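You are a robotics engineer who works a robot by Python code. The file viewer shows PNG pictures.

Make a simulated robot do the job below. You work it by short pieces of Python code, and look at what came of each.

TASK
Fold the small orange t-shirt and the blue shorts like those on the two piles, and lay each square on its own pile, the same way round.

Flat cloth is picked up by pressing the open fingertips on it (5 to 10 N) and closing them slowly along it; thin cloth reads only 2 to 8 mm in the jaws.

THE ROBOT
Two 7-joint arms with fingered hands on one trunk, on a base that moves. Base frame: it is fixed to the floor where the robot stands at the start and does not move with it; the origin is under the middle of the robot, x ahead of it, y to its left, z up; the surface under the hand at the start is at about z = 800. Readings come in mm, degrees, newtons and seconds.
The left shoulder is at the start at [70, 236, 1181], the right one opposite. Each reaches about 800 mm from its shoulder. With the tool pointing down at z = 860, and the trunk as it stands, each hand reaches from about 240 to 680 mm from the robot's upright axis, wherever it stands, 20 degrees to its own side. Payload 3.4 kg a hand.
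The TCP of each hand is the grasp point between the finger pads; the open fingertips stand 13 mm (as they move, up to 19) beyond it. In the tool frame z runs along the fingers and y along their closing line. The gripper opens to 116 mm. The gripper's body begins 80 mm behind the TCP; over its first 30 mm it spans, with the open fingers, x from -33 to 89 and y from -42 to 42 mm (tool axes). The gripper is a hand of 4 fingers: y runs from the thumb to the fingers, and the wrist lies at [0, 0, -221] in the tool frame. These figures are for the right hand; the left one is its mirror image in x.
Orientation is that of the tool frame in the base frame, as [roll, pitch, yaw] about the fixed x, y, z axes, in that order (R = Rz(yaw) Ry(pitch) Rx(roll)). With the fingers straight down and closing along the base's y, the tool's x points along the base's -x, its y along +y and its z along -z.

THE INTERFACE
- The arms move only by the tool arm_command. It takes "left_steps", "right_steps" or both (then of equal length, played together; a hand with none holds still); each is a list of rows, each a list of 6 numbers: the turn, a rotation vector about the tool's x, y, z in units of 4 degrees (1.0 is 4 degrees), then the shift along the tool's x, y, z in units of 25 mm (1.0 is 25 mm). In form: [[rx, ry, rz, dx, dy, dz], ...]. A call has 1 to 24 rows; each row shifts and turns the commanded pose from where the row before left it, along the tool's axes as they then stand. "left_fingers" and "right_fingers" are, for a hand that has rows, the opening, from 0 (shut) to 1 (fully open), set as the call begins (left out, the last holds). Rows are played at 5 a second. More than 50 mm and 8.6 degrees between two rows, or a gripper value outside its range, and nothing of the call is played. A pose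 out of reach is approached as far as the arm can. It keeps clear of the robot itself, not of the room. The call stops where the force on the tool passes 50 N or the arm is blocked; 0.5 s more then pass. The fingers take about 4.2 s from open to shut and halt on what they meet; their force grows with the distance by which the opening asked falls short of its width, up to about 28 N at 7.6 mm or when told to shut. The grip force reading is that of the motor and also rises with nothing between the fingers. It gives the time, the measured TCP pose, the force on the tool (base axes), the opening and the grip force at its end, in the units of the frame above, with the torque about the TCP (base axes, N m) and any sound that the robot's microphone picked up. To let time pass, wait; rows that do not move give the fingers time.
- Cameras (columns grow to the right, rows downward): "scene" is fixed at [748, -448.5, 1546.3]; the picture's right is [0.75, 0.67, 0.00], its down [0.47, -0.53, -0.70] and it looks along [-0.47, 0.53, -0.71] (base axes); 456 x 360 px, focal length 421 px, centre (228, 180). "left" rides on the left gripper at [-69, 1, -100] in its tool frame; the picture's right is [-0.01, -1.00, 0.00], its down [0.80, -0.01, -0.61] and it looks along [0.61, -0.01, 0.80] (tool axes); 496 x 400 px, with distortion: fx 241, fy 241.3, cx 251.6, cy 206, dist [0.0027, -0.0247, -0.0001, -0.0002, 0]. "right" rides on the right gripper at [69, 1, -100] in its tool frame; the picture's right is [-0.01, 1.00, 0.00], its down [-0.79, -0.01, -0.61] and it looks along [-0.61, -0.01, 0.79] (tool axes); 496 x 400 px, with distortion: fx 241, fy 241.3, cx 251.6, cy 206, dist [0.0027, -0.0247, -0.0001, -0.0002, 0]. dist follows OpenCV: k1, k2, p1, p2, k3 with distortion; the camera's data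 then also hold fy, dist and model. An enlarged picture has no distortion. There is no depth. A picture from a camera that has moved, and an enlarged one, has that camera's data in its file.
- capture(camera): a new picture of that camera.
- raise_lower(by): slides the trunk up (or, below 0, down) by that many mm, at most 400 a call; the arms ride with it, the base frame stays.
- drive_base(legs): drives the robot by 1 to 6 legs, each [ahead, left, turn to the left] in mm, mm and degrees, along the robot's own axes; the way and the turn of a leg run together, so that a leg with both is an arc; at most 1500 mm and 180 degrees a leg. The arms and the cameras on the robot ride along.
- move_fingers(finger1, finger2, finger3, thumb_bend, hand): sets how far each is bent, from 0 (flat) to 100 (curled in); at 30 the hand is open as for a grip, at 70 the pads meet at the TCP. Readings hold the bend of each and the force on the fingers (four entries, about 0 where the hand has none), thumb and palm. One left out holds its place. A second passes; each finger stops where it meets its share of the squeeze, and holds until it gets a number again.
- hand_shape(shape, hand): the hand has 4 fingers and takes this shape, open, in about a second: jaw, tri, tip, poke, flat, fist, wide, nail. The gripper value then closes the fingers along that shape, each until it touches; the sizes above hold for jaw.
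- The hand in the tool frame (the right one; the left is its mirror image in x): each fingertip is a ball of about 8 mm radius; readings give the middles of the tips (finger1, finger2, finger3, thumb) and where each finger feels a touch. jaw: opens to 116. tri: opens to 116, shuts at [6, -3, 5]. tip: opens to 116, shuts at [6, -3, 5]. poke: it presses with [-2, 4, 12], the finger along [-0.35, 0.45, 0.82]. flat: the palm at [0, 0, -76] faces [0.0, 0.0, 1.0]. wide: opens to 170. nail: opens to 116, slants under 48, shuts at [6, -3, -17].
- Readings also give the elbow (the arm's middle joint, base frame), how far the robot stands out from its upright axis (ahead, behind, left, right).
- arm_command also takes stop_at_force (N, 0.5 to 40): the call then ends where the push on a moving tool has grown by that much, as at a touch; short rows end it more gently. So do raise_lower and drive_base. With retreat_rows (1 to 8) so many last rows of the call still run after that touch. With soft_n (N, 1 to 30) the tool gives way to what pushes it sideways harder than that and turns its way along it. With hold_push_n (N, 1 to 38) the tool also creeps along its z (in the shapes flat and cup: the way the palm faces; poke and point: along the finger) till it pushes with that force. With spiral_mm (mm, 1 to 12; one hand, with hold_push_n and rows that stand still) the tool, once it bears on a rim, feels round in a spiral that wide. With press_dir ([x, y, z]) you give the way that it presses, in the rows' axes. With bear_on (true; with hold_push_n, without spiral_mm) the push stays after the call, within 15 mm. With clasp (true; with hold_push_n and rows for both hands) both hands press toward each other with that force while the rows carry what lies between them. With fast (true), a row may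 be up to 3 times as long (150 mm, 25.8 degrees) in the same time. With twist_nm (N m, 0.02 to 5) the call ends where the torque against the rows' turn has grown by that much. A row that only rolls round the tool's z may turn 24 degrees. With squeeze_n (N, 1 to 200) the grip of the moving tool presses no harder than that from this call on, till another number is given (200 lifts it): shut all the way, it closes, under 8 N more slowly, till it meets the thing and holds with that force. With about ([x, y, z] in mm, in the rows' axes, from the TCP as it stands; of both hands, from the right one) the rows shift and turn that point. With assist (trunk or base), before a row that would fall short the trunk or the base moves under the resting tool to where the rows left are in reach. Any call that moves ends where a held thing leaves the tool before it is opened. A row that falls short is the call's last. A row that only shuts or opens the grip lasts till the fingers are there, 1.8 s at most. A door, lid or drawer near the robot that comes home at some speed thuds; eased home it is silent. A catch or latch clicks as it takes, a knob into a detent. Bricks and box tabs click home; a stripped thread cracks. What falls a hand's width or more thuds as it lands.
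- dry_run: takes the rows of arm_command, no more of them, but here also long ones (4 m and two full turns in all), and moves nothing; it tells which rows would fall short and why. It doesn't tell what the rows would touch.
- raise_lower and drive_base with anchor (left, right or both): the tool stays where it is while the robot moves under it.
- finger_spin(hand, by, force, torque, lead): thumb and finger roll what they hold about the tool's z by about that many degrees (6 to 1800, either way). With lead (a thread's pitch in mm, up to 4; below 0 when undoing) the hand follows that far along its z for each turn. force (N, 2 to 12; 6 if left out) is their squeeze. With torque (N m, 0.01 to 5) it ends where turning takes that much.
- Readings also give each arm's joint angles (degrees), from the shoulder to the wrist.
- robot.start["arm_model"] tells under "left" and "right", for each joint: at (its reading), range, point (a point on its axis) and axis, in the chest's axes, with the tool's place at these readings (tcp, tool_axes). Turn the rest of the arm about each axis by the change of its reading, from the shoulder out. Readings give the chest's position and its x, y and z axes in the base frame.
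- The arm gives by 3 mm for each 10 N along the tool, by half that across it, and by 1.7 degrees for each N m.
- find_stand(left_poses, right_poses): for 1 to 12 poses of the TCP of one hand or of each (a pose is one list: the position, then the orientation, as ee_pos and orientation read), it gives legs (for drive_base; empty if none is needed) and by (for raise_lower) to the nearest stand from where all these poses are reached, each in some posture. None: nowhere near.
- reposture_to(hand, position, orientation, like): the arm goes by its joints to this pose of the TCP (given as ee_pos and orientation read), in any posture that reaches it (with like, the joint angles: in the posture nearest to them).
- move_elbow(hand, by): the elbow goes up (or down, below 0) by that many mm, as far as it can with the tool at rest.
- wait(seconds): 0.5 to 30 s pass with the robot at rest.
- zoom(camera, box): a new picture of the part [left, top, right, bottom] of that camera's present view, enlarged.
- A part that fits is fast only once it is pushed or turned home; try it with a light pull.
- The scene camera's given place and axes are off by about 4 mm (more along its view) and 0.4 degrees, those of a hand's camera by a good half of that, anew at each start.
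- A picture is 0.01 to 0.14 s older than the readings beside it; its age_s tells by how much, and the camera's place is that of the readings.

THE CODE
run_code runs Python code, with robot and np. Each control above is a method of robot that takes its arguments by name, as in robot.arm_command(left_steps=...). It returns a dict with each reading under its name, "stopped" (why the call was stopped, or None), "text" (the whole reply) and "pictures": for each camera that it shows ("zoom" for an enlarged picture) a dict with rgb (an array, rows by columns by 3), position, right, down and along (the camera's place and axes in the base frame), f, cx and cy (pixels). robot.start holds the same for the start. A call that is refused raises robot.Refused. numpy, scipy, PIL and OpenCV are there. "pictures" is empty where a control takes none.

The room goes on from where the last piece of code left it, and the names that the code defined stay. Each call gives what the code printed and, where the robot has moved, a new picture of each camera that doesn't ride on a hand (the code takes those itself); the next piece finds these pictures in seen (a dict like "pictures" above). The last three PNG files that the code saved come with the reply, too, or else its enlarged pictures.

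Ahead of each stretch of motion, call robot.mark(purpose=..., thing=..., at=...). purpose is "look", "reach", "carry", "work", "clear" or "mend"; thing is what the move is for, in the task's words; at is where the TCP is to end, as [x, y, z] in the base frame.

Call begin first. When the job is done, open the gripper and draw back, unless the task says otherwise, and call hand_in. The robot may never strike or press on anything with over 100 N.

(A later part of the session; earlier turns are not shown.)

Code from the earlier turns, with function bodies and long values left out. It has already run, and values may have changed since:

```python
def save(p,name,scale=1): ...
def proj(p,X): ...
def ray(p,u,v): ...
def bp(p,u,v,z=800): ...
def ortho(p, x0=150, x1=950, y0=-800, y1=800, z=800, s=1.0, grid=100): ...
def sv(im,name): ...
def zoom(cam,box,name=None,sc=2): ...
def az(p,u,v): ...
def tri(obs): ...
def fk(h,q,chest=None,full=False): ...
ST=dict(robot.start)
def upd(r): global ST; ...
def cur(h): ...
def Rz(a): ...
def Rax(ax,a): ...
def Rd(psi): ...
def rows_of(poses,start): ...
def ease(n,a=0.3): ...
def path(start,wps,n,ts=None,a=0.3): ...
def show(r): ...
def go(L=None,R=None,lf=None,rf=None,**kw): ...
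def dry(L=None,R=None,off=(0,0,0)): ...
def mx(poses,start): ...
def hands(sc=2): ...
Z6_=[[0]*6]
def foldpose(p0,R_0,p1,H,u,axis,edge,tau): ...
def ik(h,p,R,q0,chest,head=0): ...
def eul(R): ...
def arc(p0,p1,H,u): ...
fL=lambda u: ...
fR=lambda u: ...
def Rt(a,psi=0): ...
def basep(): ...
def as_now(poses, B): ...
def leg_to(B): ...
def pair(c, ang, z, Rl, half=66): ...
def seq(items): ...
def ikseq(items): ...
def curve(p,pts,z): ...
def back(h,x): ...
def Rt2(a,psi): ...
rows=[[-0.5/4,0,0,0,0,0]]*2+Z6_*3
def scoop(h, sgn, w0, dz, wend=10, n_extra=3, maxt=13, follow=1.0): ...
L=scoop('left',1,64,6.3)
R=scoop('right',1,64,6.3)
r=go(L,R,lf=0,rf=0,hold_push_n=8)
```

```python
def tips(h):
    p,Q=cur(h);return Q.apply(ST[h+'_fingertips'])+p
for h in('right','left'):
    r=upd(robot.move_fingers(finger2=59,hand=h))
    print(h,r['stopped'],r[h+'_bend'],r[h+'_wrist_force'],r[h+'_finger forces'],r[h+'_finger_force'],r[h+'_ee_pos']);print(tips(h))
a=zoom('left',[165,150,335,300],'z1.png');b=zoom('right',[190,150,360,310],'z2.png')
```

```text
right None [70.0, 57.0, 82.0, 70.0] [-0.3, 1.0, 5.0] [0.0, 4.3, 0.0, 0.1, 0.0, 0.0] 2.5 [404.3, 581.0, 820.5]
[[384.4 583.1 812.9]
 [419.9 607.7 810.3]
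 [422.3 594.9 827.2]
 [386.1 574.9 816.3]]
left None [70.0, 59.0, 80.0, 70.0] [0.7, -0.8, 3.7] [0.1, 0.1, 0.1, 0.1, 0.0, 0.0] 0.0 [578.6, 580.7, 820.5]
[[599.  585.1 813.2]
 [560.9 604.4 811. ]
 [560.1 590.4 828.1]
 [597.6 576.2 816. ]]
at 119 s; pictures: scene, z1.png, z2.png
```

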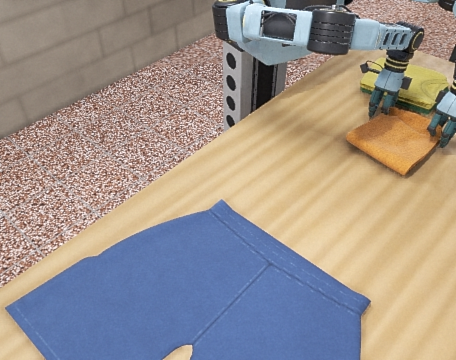

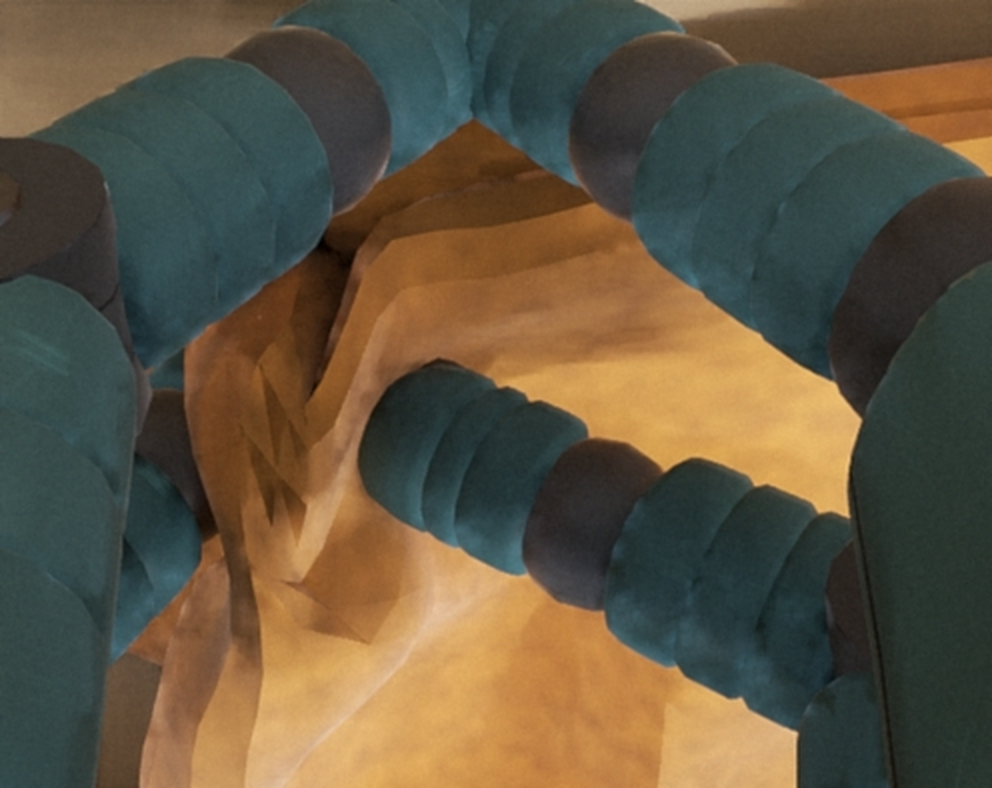

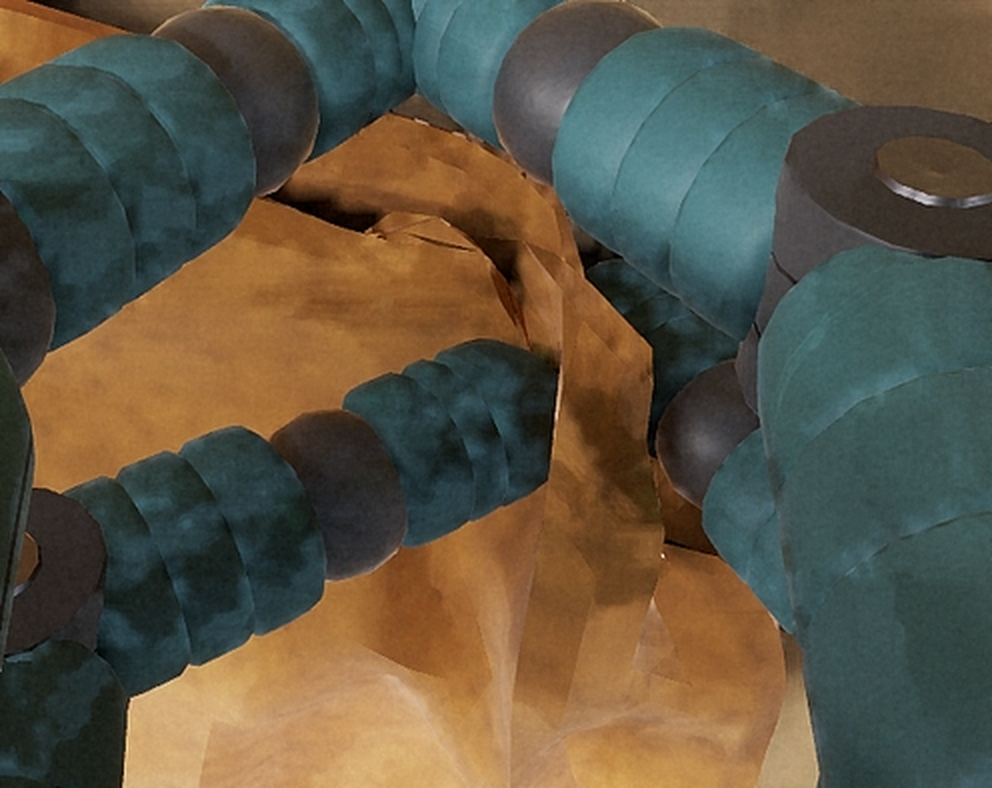

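```python
P3=hands();c=zoom('scene',[320,70,456,200],'z3.png')
print('fold scene',curve(c,[(293,412),(635,600)],808))
print(r['text'])
```

```text
fold scene [[404.1 585.8]
 [408.2 396.7]]
time: 118.1
left_ee_pos: [578.6, 580.7, 820.5]
left_orientation: [-167.0, 0.3, 176.0]
left_wrist_force: [0.7, -0.8, 3.7]
left_mean force: [0.53, -0.52, 2.65]
left_moment: [0.05, 0.18, -0.03]
left_gripper_width: 0.0
left_finger_force: 0.0
left_shape: fingers
left_bend: [70.0, 59.0, 80.0, 70.0]
left_finger forces: [0.1, 0.1, 0.1, 0.1, 0.0, 0.0]
left_fingertips: [[-20.0, 7.3, 5.9], [19.4, 23.9, 4.1], [19.1, 6.4, -9.4], [-19.2, -2.0, 5.2]]
left_joint angles: [93.3, 37.5, -102.2, 88.4, -80.3, 68.7, -33.1]
left_elbow: [417.0, 883.0, 1089.0]
right_ee_pos: [404.2, 580.9, 820.5]
right_orientation: [-167.5, 0.1, -173.7]
right_wrist_force: [0.4, 1.3, 5.0]
right_mean force: [0.24, 1.39, 4.98]
right_moment: [0.19, -0.02, 0.0]
right_gripper_width: 0.0
right_finger_force: 2.2
right_shape: fingers
right_bend: [70.0, 57.0, 82.0, 70.0]
right_finger forces: [0.0, 4.0, 0.0, 0.0, 0.0, 0.0]
right_fingertips: [[19.6, 5.8, 6.5], [-18.4, 26.5, 4.6], [-19.4, 10.1, -9.1], [18.8, -3.1, 5.0]]
right_touch: [-, [-18.8, 29.0, 14.1], -, -]
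right_joint angles: [102.0, -9.5, -107.5, 88.5, -80.4, 83.4, 166.0]
right_elbow: [326.0, 346.0, 1129.0]
trunk travel left (down, up): [-589.0, 351.0]
robot x, y, heading: [36.4, 576.1, -12.4]
stands out: [620.0, 260.0, 450.0, 300.0]
chest position: [40.3, 578.0, 1081.9]
chest axes: [[0.9763, -0.2163, -0.0023], [0.2163, 0.9763, -0.001], [0.0024, 0.0005, 1.0]]
at 121 s; pictures: left.png, right.png, z3.png
```

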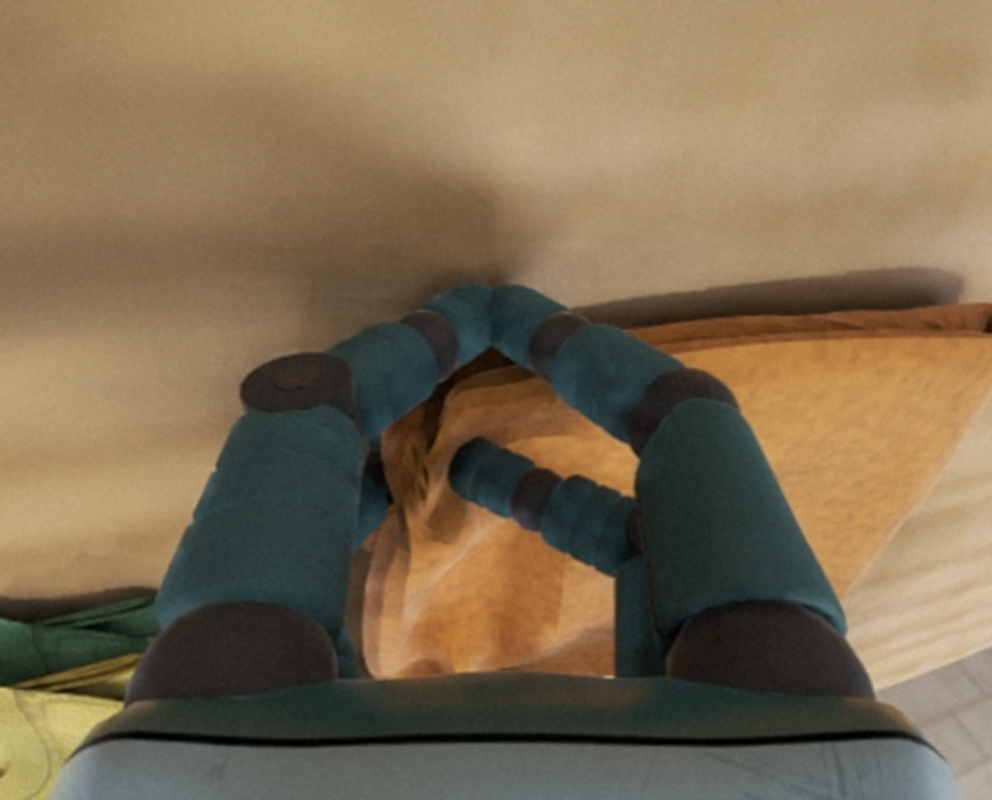

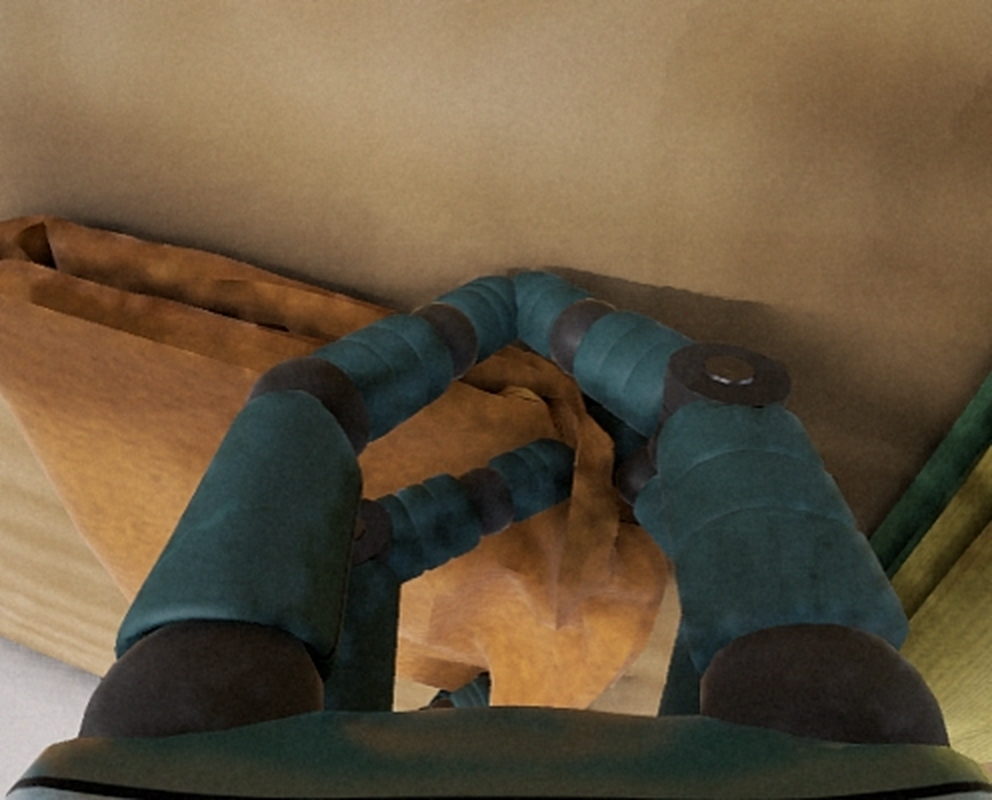

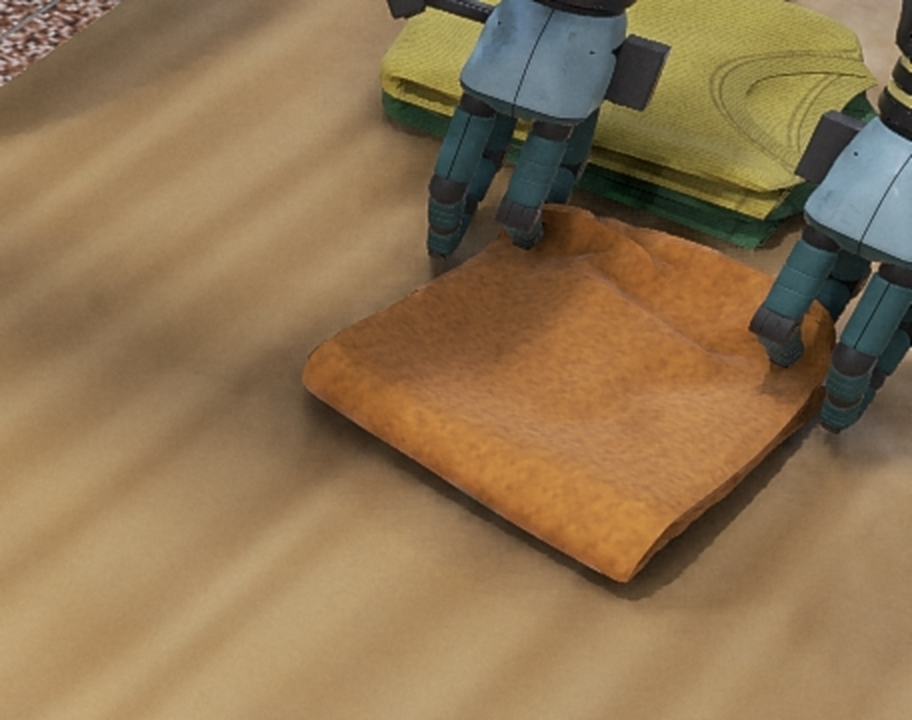

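```python
robot.mark(purpose='mend',thing='orange t-shirt: uneven halves',at=[578,560,842])
pl,Rl=cur('left');pr,Rr=cur('right')
r=go(path((pl,Rl),[(pl+[0,-4,22],Rl)],4),path((pr,Rr),[(pr+[0,-4,22],Rr)],4))
print(r['left_bend'],r['right_bend']);print(tips('left'));print(tips('right'))
P3=hands();c=zoom('scene',[320,70,456,200],'z3.png')
```

```text
t 122.1 stopped None base [36.4, 576.1, -12.4] chest [41.1, 577.9, 1081.8]
  left [579.0, 576.9, 840.9] [-167.0, 0.3, 176.0] F [0.5, -0.3, 0.2] w 0.0 gf 0.0 q [95.1, 37.3, -100.9, 88.7, -79.2, 71.0, -32.4]
  right [404.4, 576.2, 840.3] [-167.2, -0.1, -173.7] F [0.2, 0.3, -0.2] w 0.0 gf 0.1 q [104.0, -8.1, -105.6, 89.7, -78.8, 85.4, 165.5]
   > left joints allow a turn about the tool's z of: [140.0, -210.0]
   > right joints allow a turn about the tool's z of: [10.0, -330.0]
[70.0, 58.0, 81.0, 70.0] [70.0, 55.0, 84.0, 70.0]
[[599.4 581.3 833.6]
 [561.7 601.2 830.4]
 [560.6 588.3 848.5]
 [598.  572.4 836.4]]
[[384.4 578.2 832.7]
 [420.7 605.8 828.8]
 [421.3 594.8 849.7]
 [386.2 570.  836.1]]
at 122 s; pictures: scene, left.png, right.png, z3.png
```

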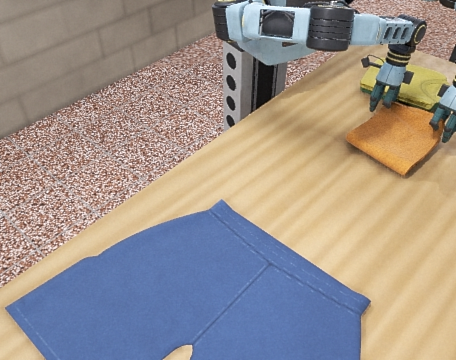

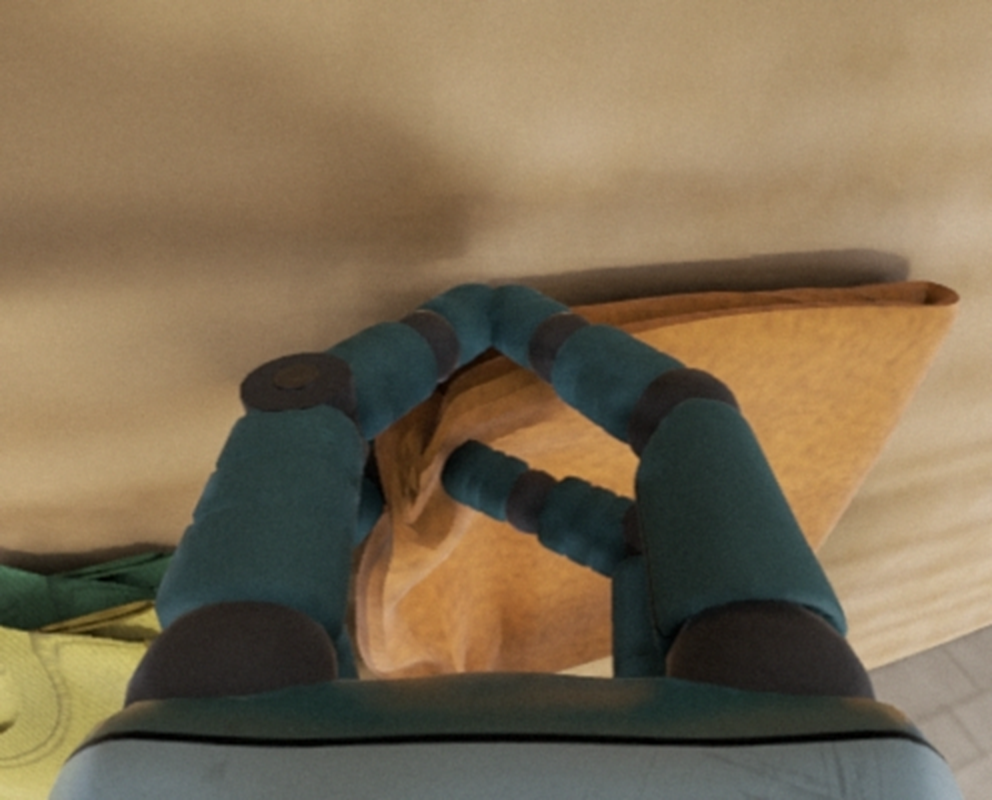

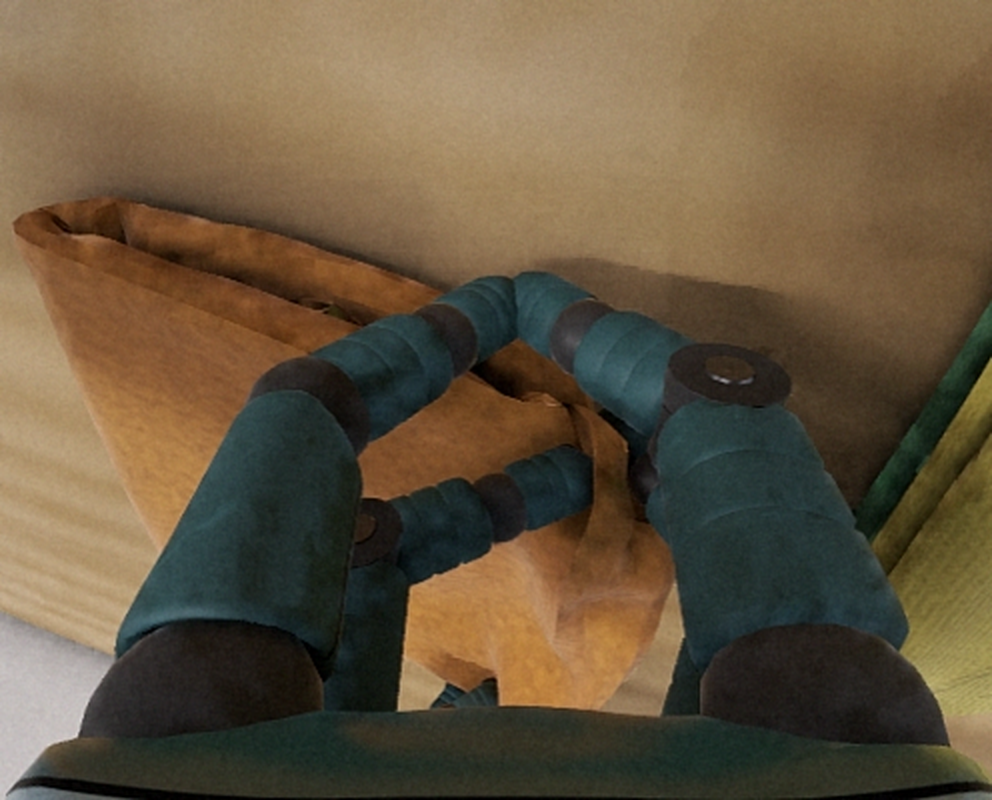

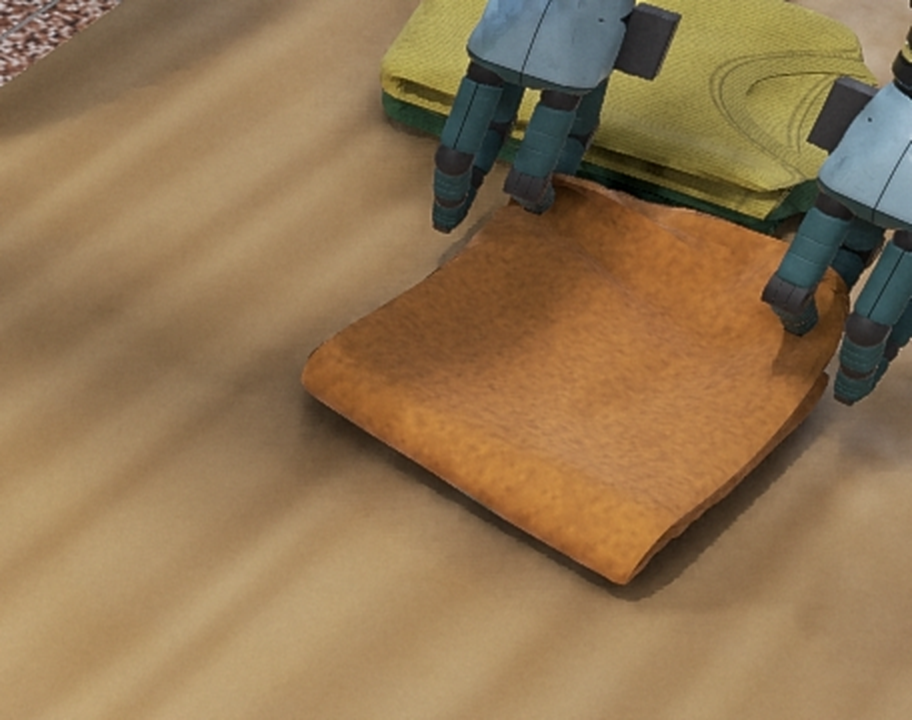

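```python
a=zoom('right',[200,140,350,290],'z1.png');b=zoom('left',[160,140,310,290],'z2.png');c2=zoom('scene',[370,88,420,130],'z3.png')
print(curve(c,[(303,380),(625,582)],810),curve(c,[(827,375)],810))
print(curve(P3['right'],[(15,225)],815),curve(P3['left'],[(958,297)],815))
```

```text
[[396.1 577.8]
 [430.4 402.2]] [[587.3]
 [606.1]]
[[398.8]
 [397.9]] [[564.4]
 [396.9]]
at 122 s; pictures: z1.png, z2.png, z3.png
```

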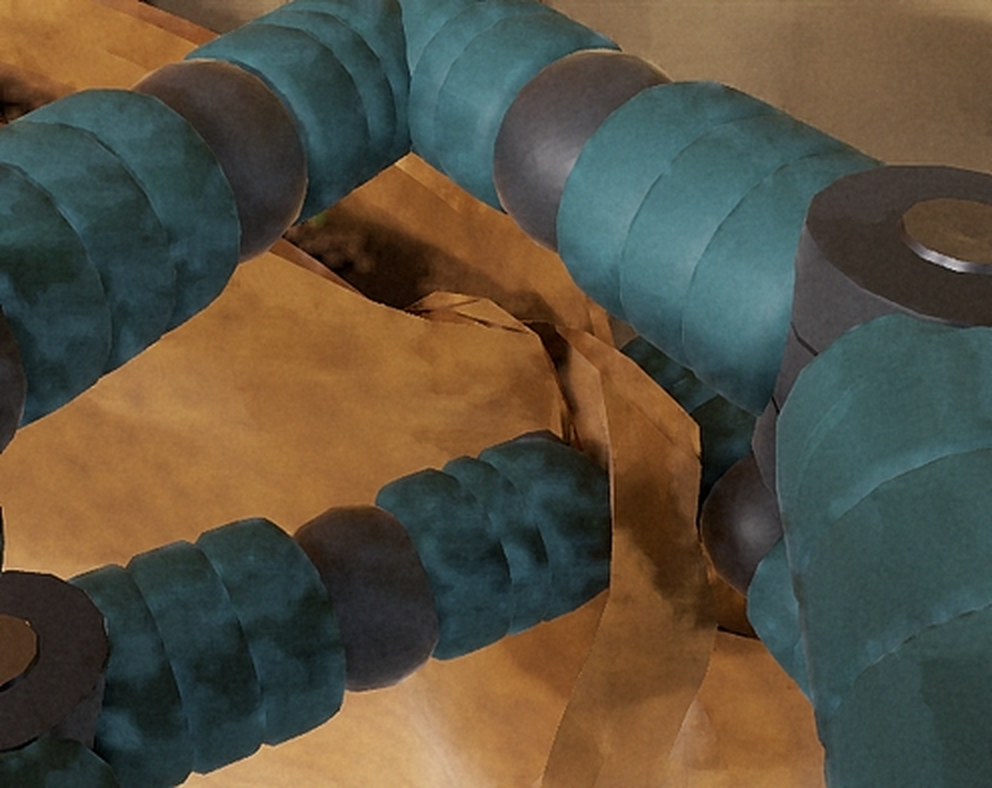

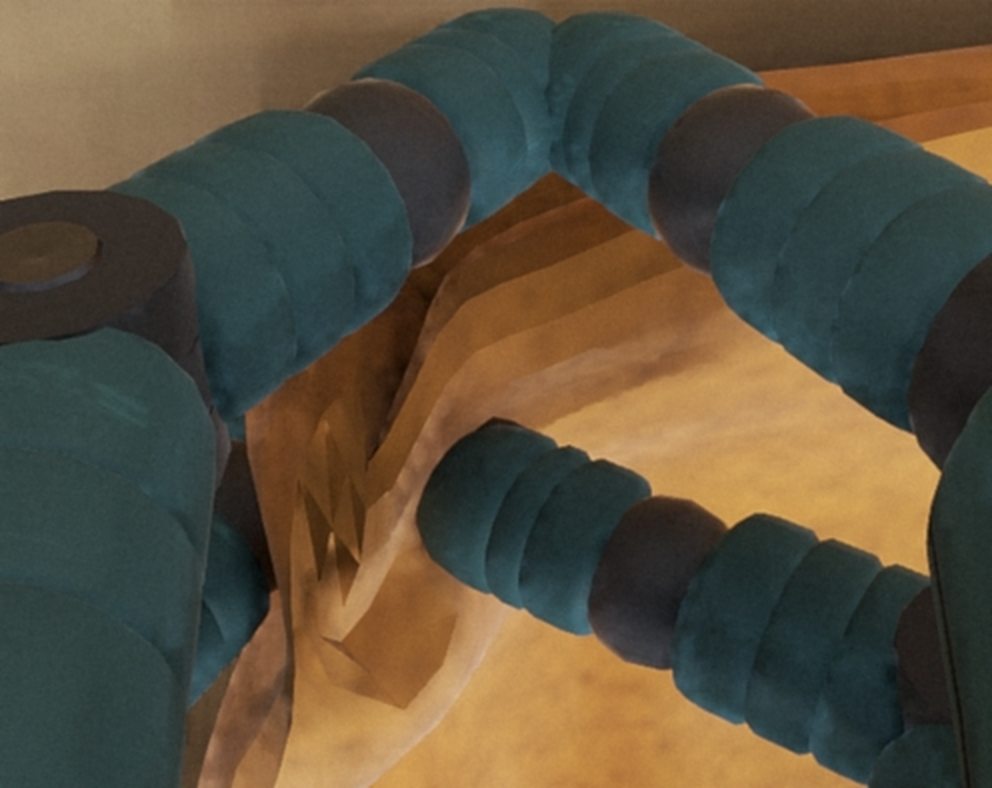

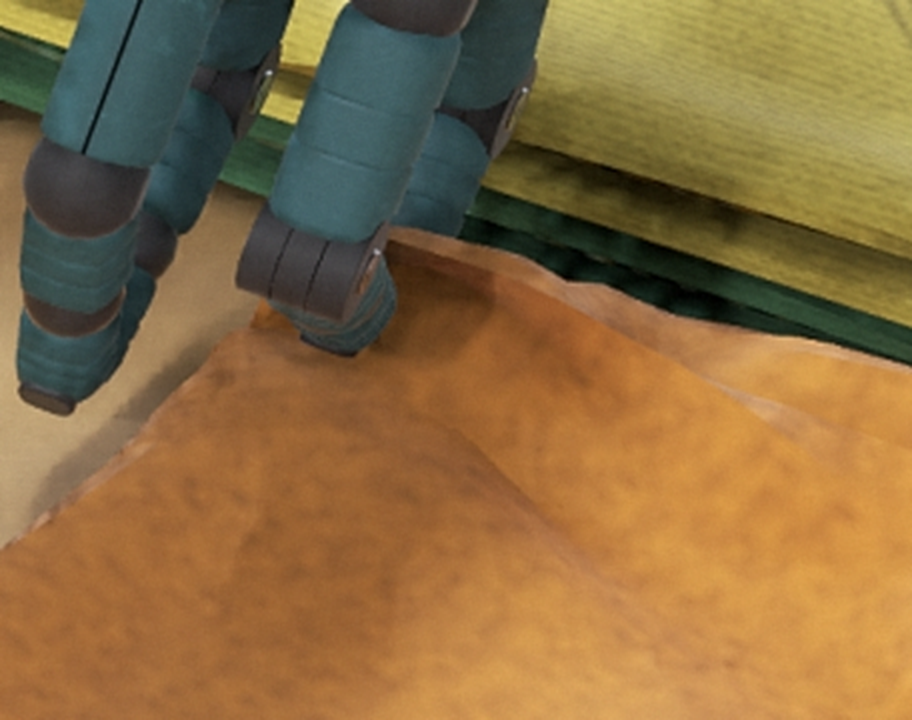

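```python
robot.mark(purpose='mend',thing='orange t-shirt: grip the pack anew',at=[583,596,817])
L=path(cur('left'),[((581,592,838),Rt2(-8,-4)),((583,597,832),Rt2(-6,-4)),((583,597,820),Rt2(-6,-4))],11,ts=[0,.55,.75,1],a=0.15)
R=path(cur('right'),[((402,592,838),Rt2(-8,6)),((400,597,832),Rt2(-6,6)),((400,597,820),Rt2(-6,6))],11,ts=[0,.55,.75,1],a=0.15)
d=dry(L,R)
if 'every row' in d['text']:
    r=go(L,R,lf=52/116,rf=52/116)
    print(r['left_shape'],r['left_bend'],r['right_bend']);print(tips('left'));print(tips('right'))
    P3=hands();c=zoom('scene',[320,70,456,200],'z3.png')
```

```text
every row is in reach
t 125.5 stopped None base [36.4, 576.1, -12.4] chest [41.1, 577.9, 1081.9]
  left [582.3, 596.9, 820.0] [-174.1, -0.2, 176.0] F [-0.2, 0.1, 0.6] w 51.6 gf 0.1 q [94.9, 35.1, -103.8, 86.5, -82.1, 74.4, -31.7]
  right [399.7, 596.7, 820.3] [-173.9, 0.0, -174.0] F [-0.5, 0.4, 1.2] w 51.4 gf 0.1 q [100.8, -7.1, -105.6, 90.8, -80.8, 79.1, 166.6]
   > left joints allow a turn about the tool's z of: [140.0, -210.0]
   > right joints allow a turn about the tool's z of: [10.0, -330.0]
jaw [52.0, 52.0, 52.0, 52.0] [52.0, 52.0, 52.0, 53.0]
[[604.2 629.3 812. ]
 [565.5 630.7 811.8]
 [560.5 563.4 818.7]
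 [598.7 561.3 818.8]]
[[377.4 628.  811.4]
 [415.4 631.6 812.2]
 [422.3 565.1 819. ]
 [385.9 560.8 819.2]]
at 126 s; pictures: scene, left.png, right.png, z3.png
```

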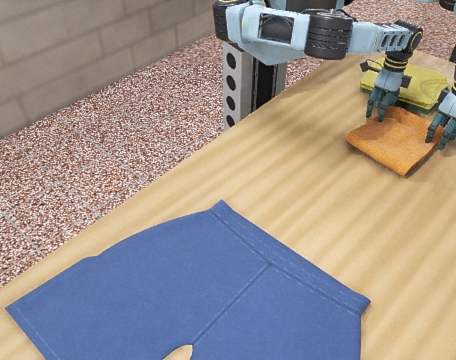

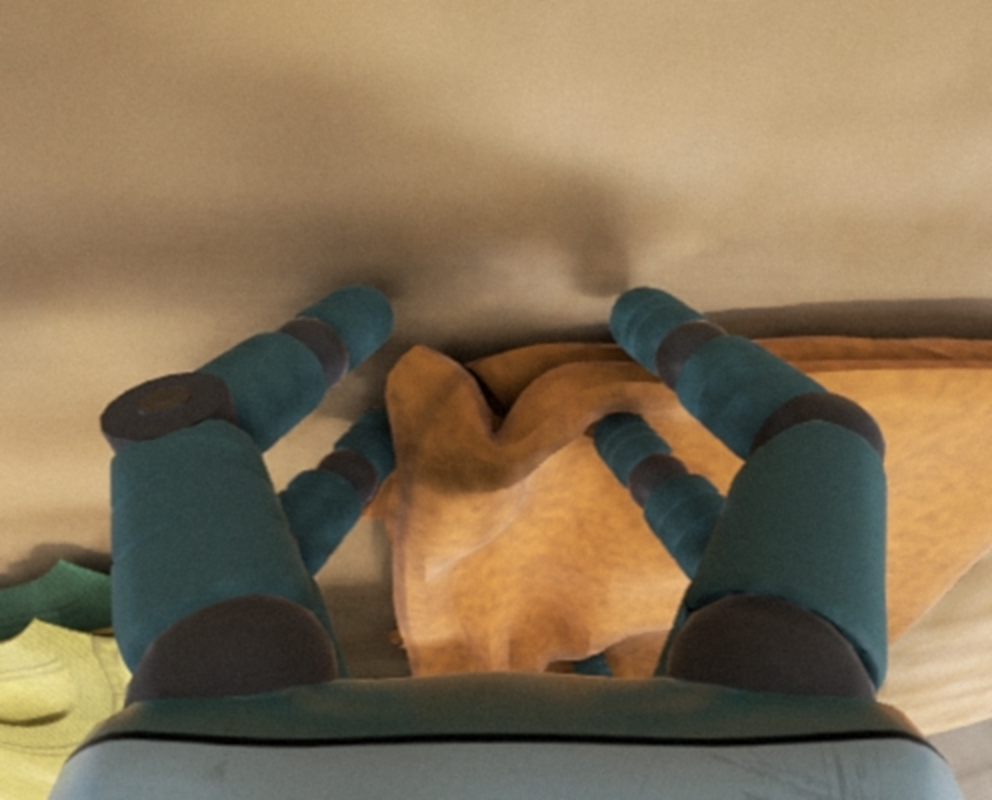

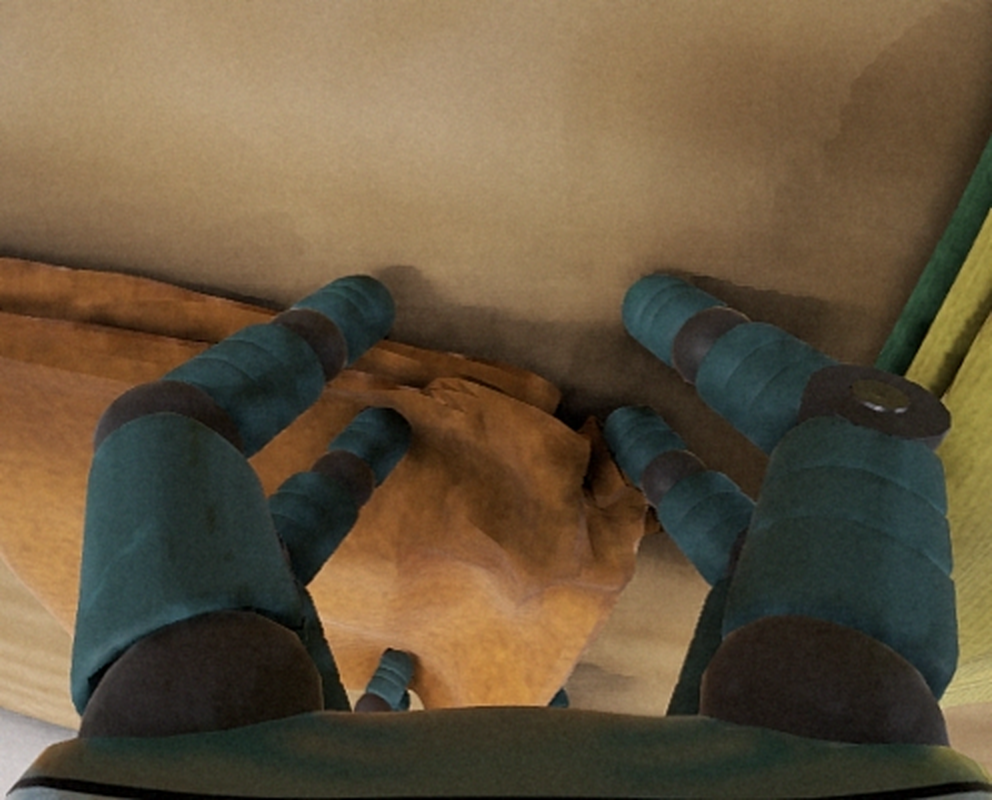

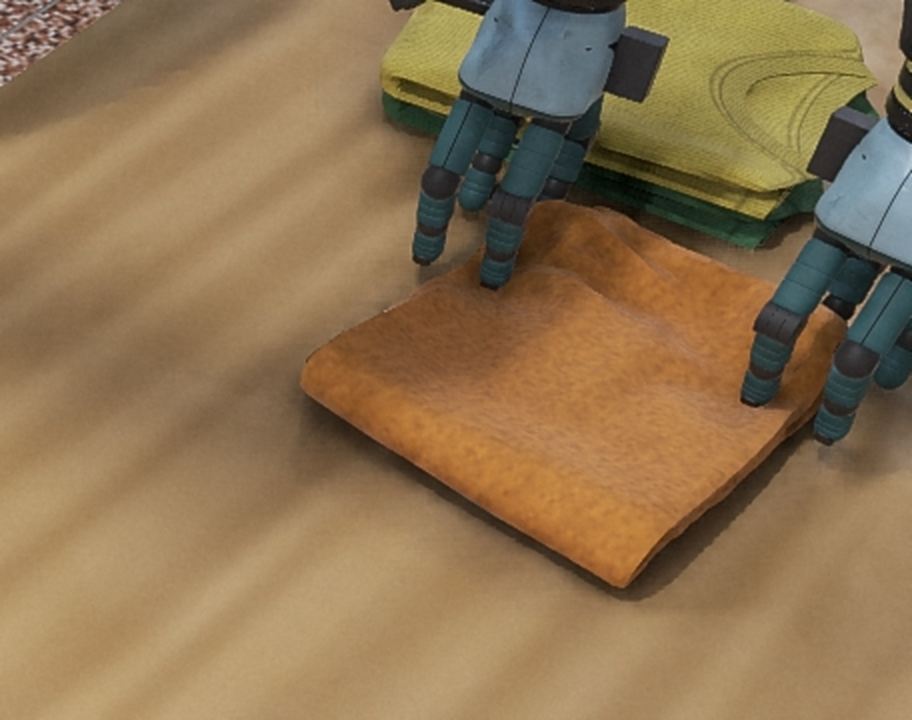

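```python
robot.mark(purpose='mend',thing='orange t-shirt: uneven halves',at=[552,640,860])
L=path(cur('left'),[((582,612,836),Rt2(-4,-3)),((572,630,862),Rt2(-3,-1)),((553,636,868),Rt2(-5,0))],9)
R=path(cur('right'),[((401,612,836),Rt2(-4,5)),((410,630,862),Rt2(-3,3)),((426,636,868),Rt2(-5,2))],9)
d=dry(L,R)
if 'every row' in d['text']:
    r=go(L,R,lf=40/116,rf=40/116)
    P3=hands();c=zoom('scene',[320,70,456,200],'z3.png')
```

```text
every row is in reach
t 127.8 stopped None base [36.4, 576.1, -12.4] chest [41.0, 578.3, 1081.9]
  left [553.0, 636.0, 867.9] [-175.1, 0.0, -179.9] F [-0.3, 0.1, 0.5] w 38.7 gf 0.1 q [101.1, 45.3, -102.3, 99.8, -81.3, 79.9, -24.4]
  right [426.5, 635.4, 867.5] [-175.0, 0.0, -178.1] F [0.1, -0.2, -0.3] w 39.6 gf 0.0 q [102.9, -14.2, -100.4, 76.6, -76.0, 84.7, 164.2]
   > left joints allow a turn about the tool's z of: [140.0, -200.0]
   > right joints allow a turn about the tool's z of: [10.0, -330.0]
at 128 s; pictures: scene, left.png, right.png, z3.png
```

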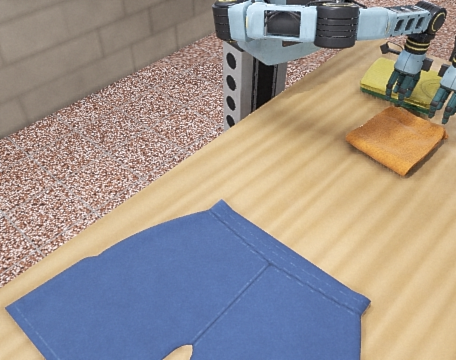

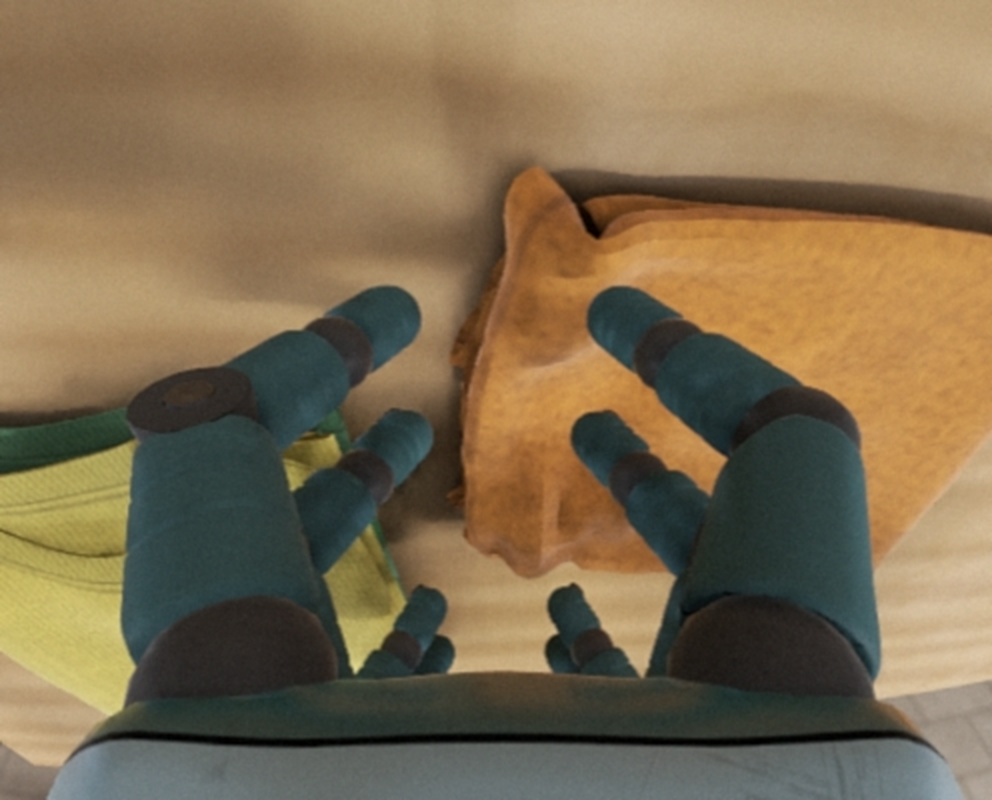

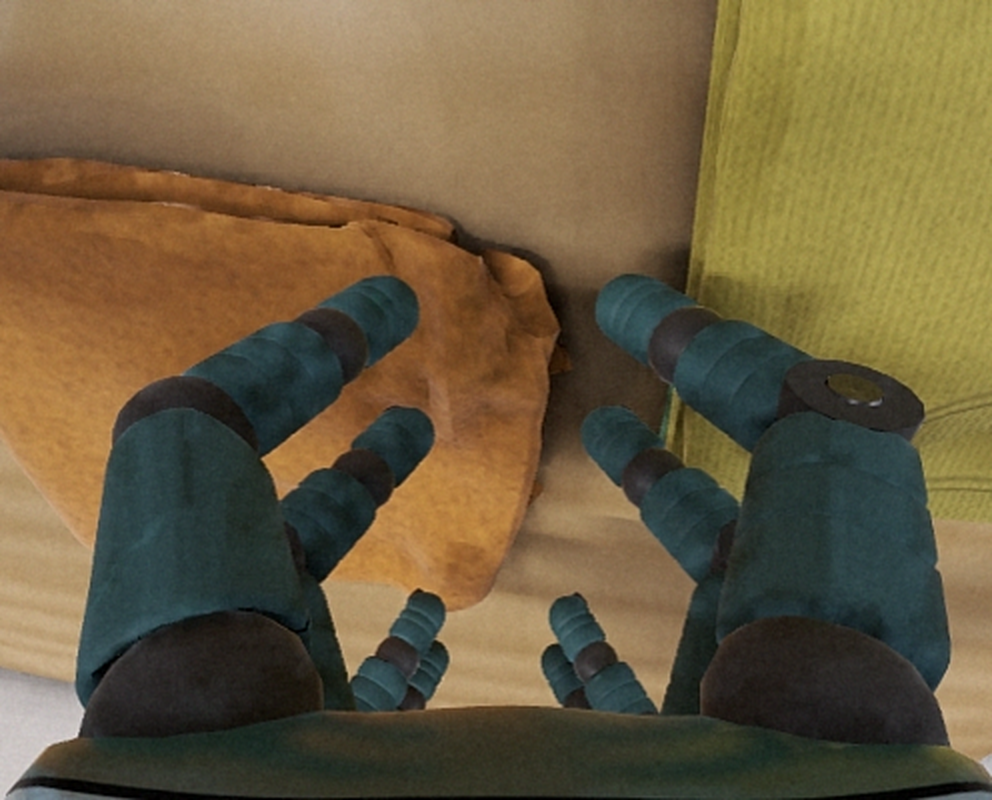

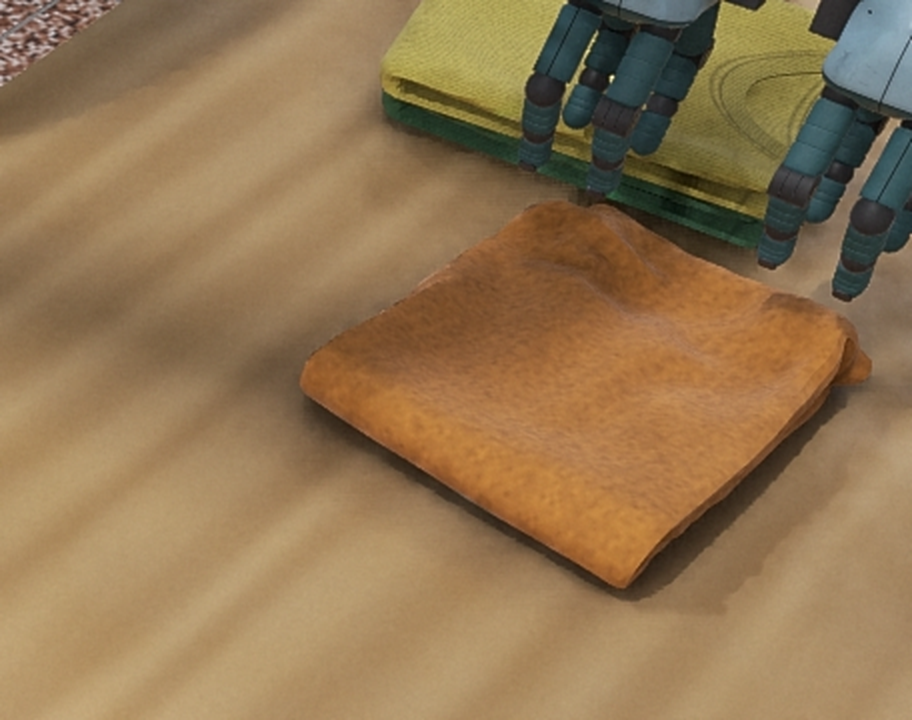

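```python
a=zoom('left',[200,70,380,300],'z1.png');b=zoom('right',[150,90,330,315],'z2.png')
sv(np.vstack([ortho(P3['left'],370,630,380,700,z=810,s=2.2,grid=20),ortho(P3['right'],370,630,380,700,z=810,s=2.2,grid=20)]),'z3.png')
print('far hem corner',tri([(P3['left'],537/2,167/2),(c,871/2,372/2)]))
```

```text
far hem corner (array([598.3, 622.1, 811.3]), [array([ 0.2, -8.6]), array([-4.1, -2.6])])
at 128 s; pictures: z1.png, z2.png, z3.png
```

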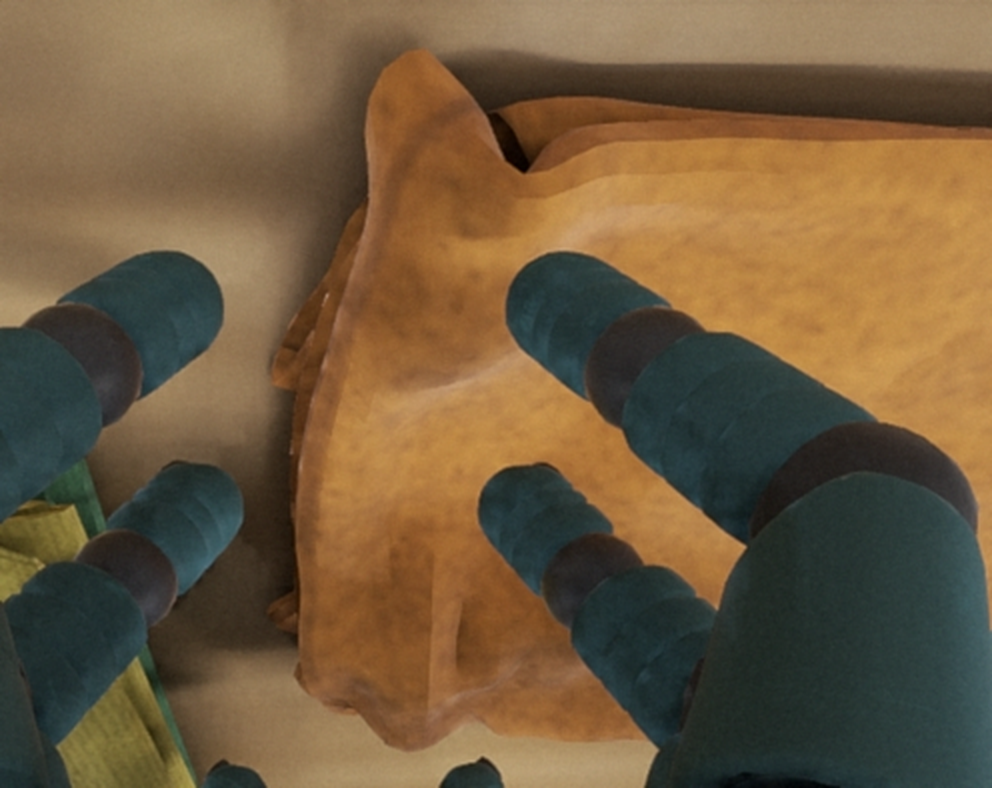

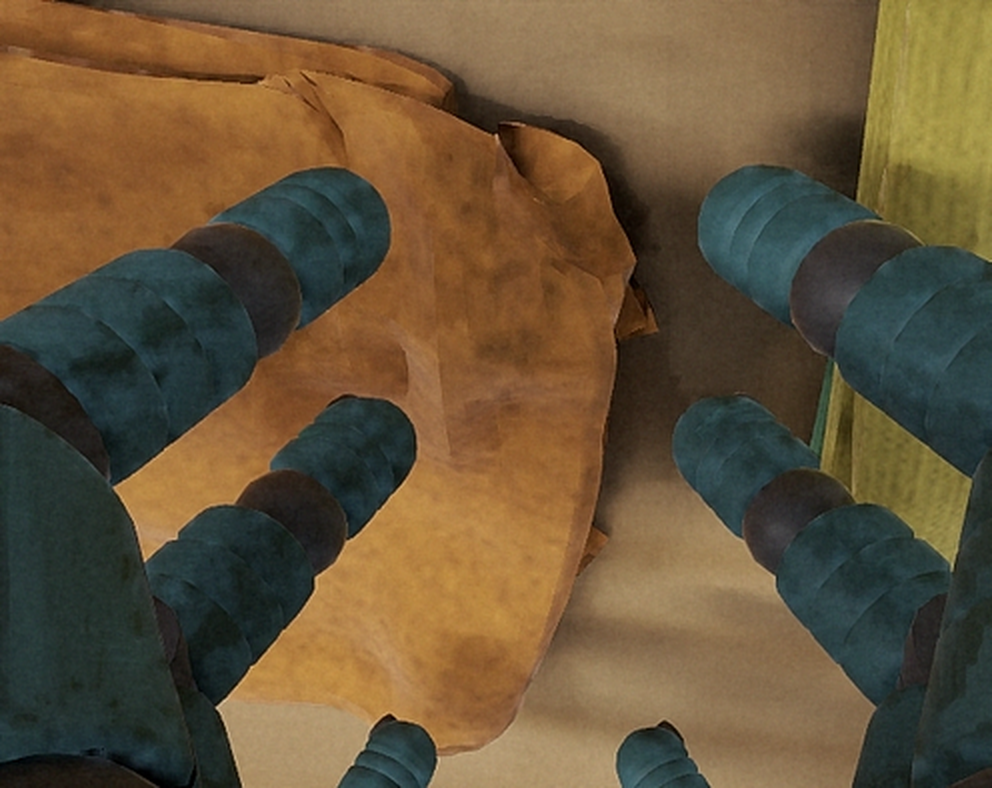

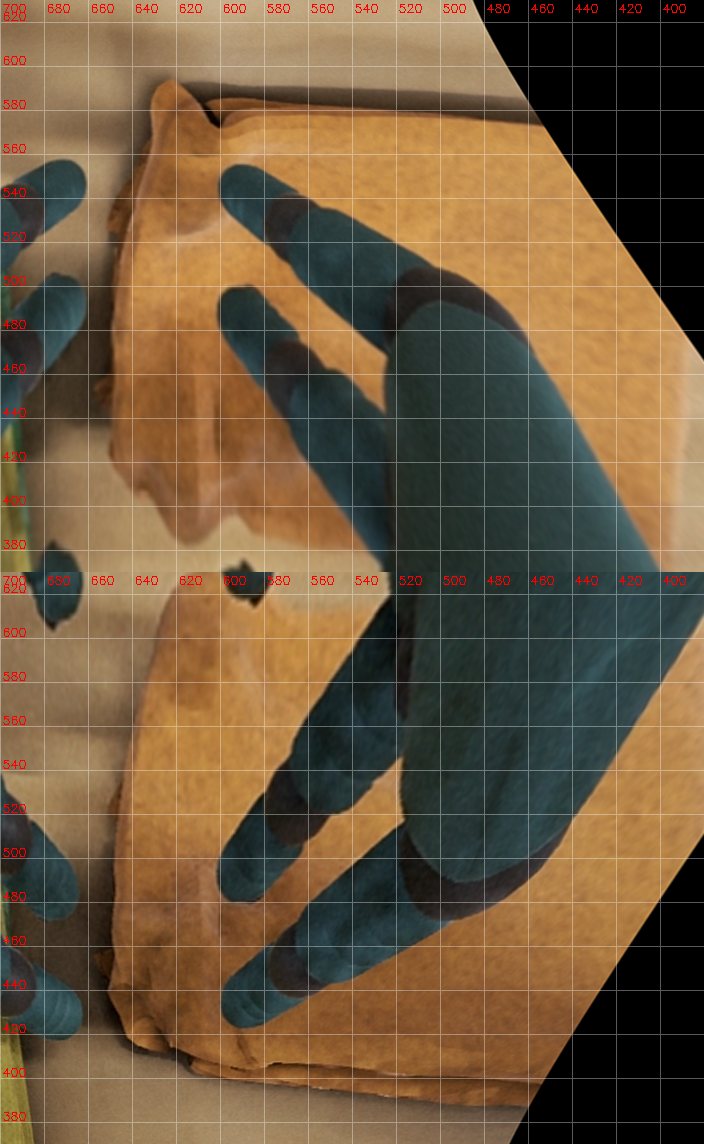

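```python
robot.mark(purpose='reach',thing='orange t-shirt: folded pack, at its fold',at=[550,426,818])
L=path(cur('left'),[((551,530,882),Rt2(0,0)),((550,426,862),Rt2(3,0))],11)
R=path(cur('right'),[((424,530,882),Rt2(0,0)),((422,430,862),Rt2(3,0))],11)
d=dry(L+[((550,426,817),Rt2(3,0))],R+[((422,430,817),Rt2(3,0))])
if 'every row' in d['text']:
    r=go(L,R,lf=48/116,rf=48/116)
    P3=hands();c=zoom('scene',[320,90,456,200],'z3.png')
```

```text
every row is in reach
t 131.3 stopped None base [36.4, 576.1, -12.4] chest [40.9, 576.2, 1082.5]
  left [550.7, 426.4, 862.8] [177.3, 0.2, -179.9] F [-0.4, -0.4, 0.1] w 47.0 gf 0.0 q [96.7, -3.9, -101.4, 53.5, -78.8, 86.9, -21.1]
  right [421.6, 430.6, 862.8] [176.9, 0.1, 180.0] F [-0.4, 0.6, -0.5] w 47.3 gf 0.1 q [103.2, 32.1, -103.2, 111.3, -80.7, 77.5, 154.5]
   > left joints allow a turn about the tool's z of: [150.0, -200.0]
   > right joints allow a turn about the tool's z of: [20.0, -320.0]
at 131 s; pictures: scene, left.png, right.png, z3.png
```

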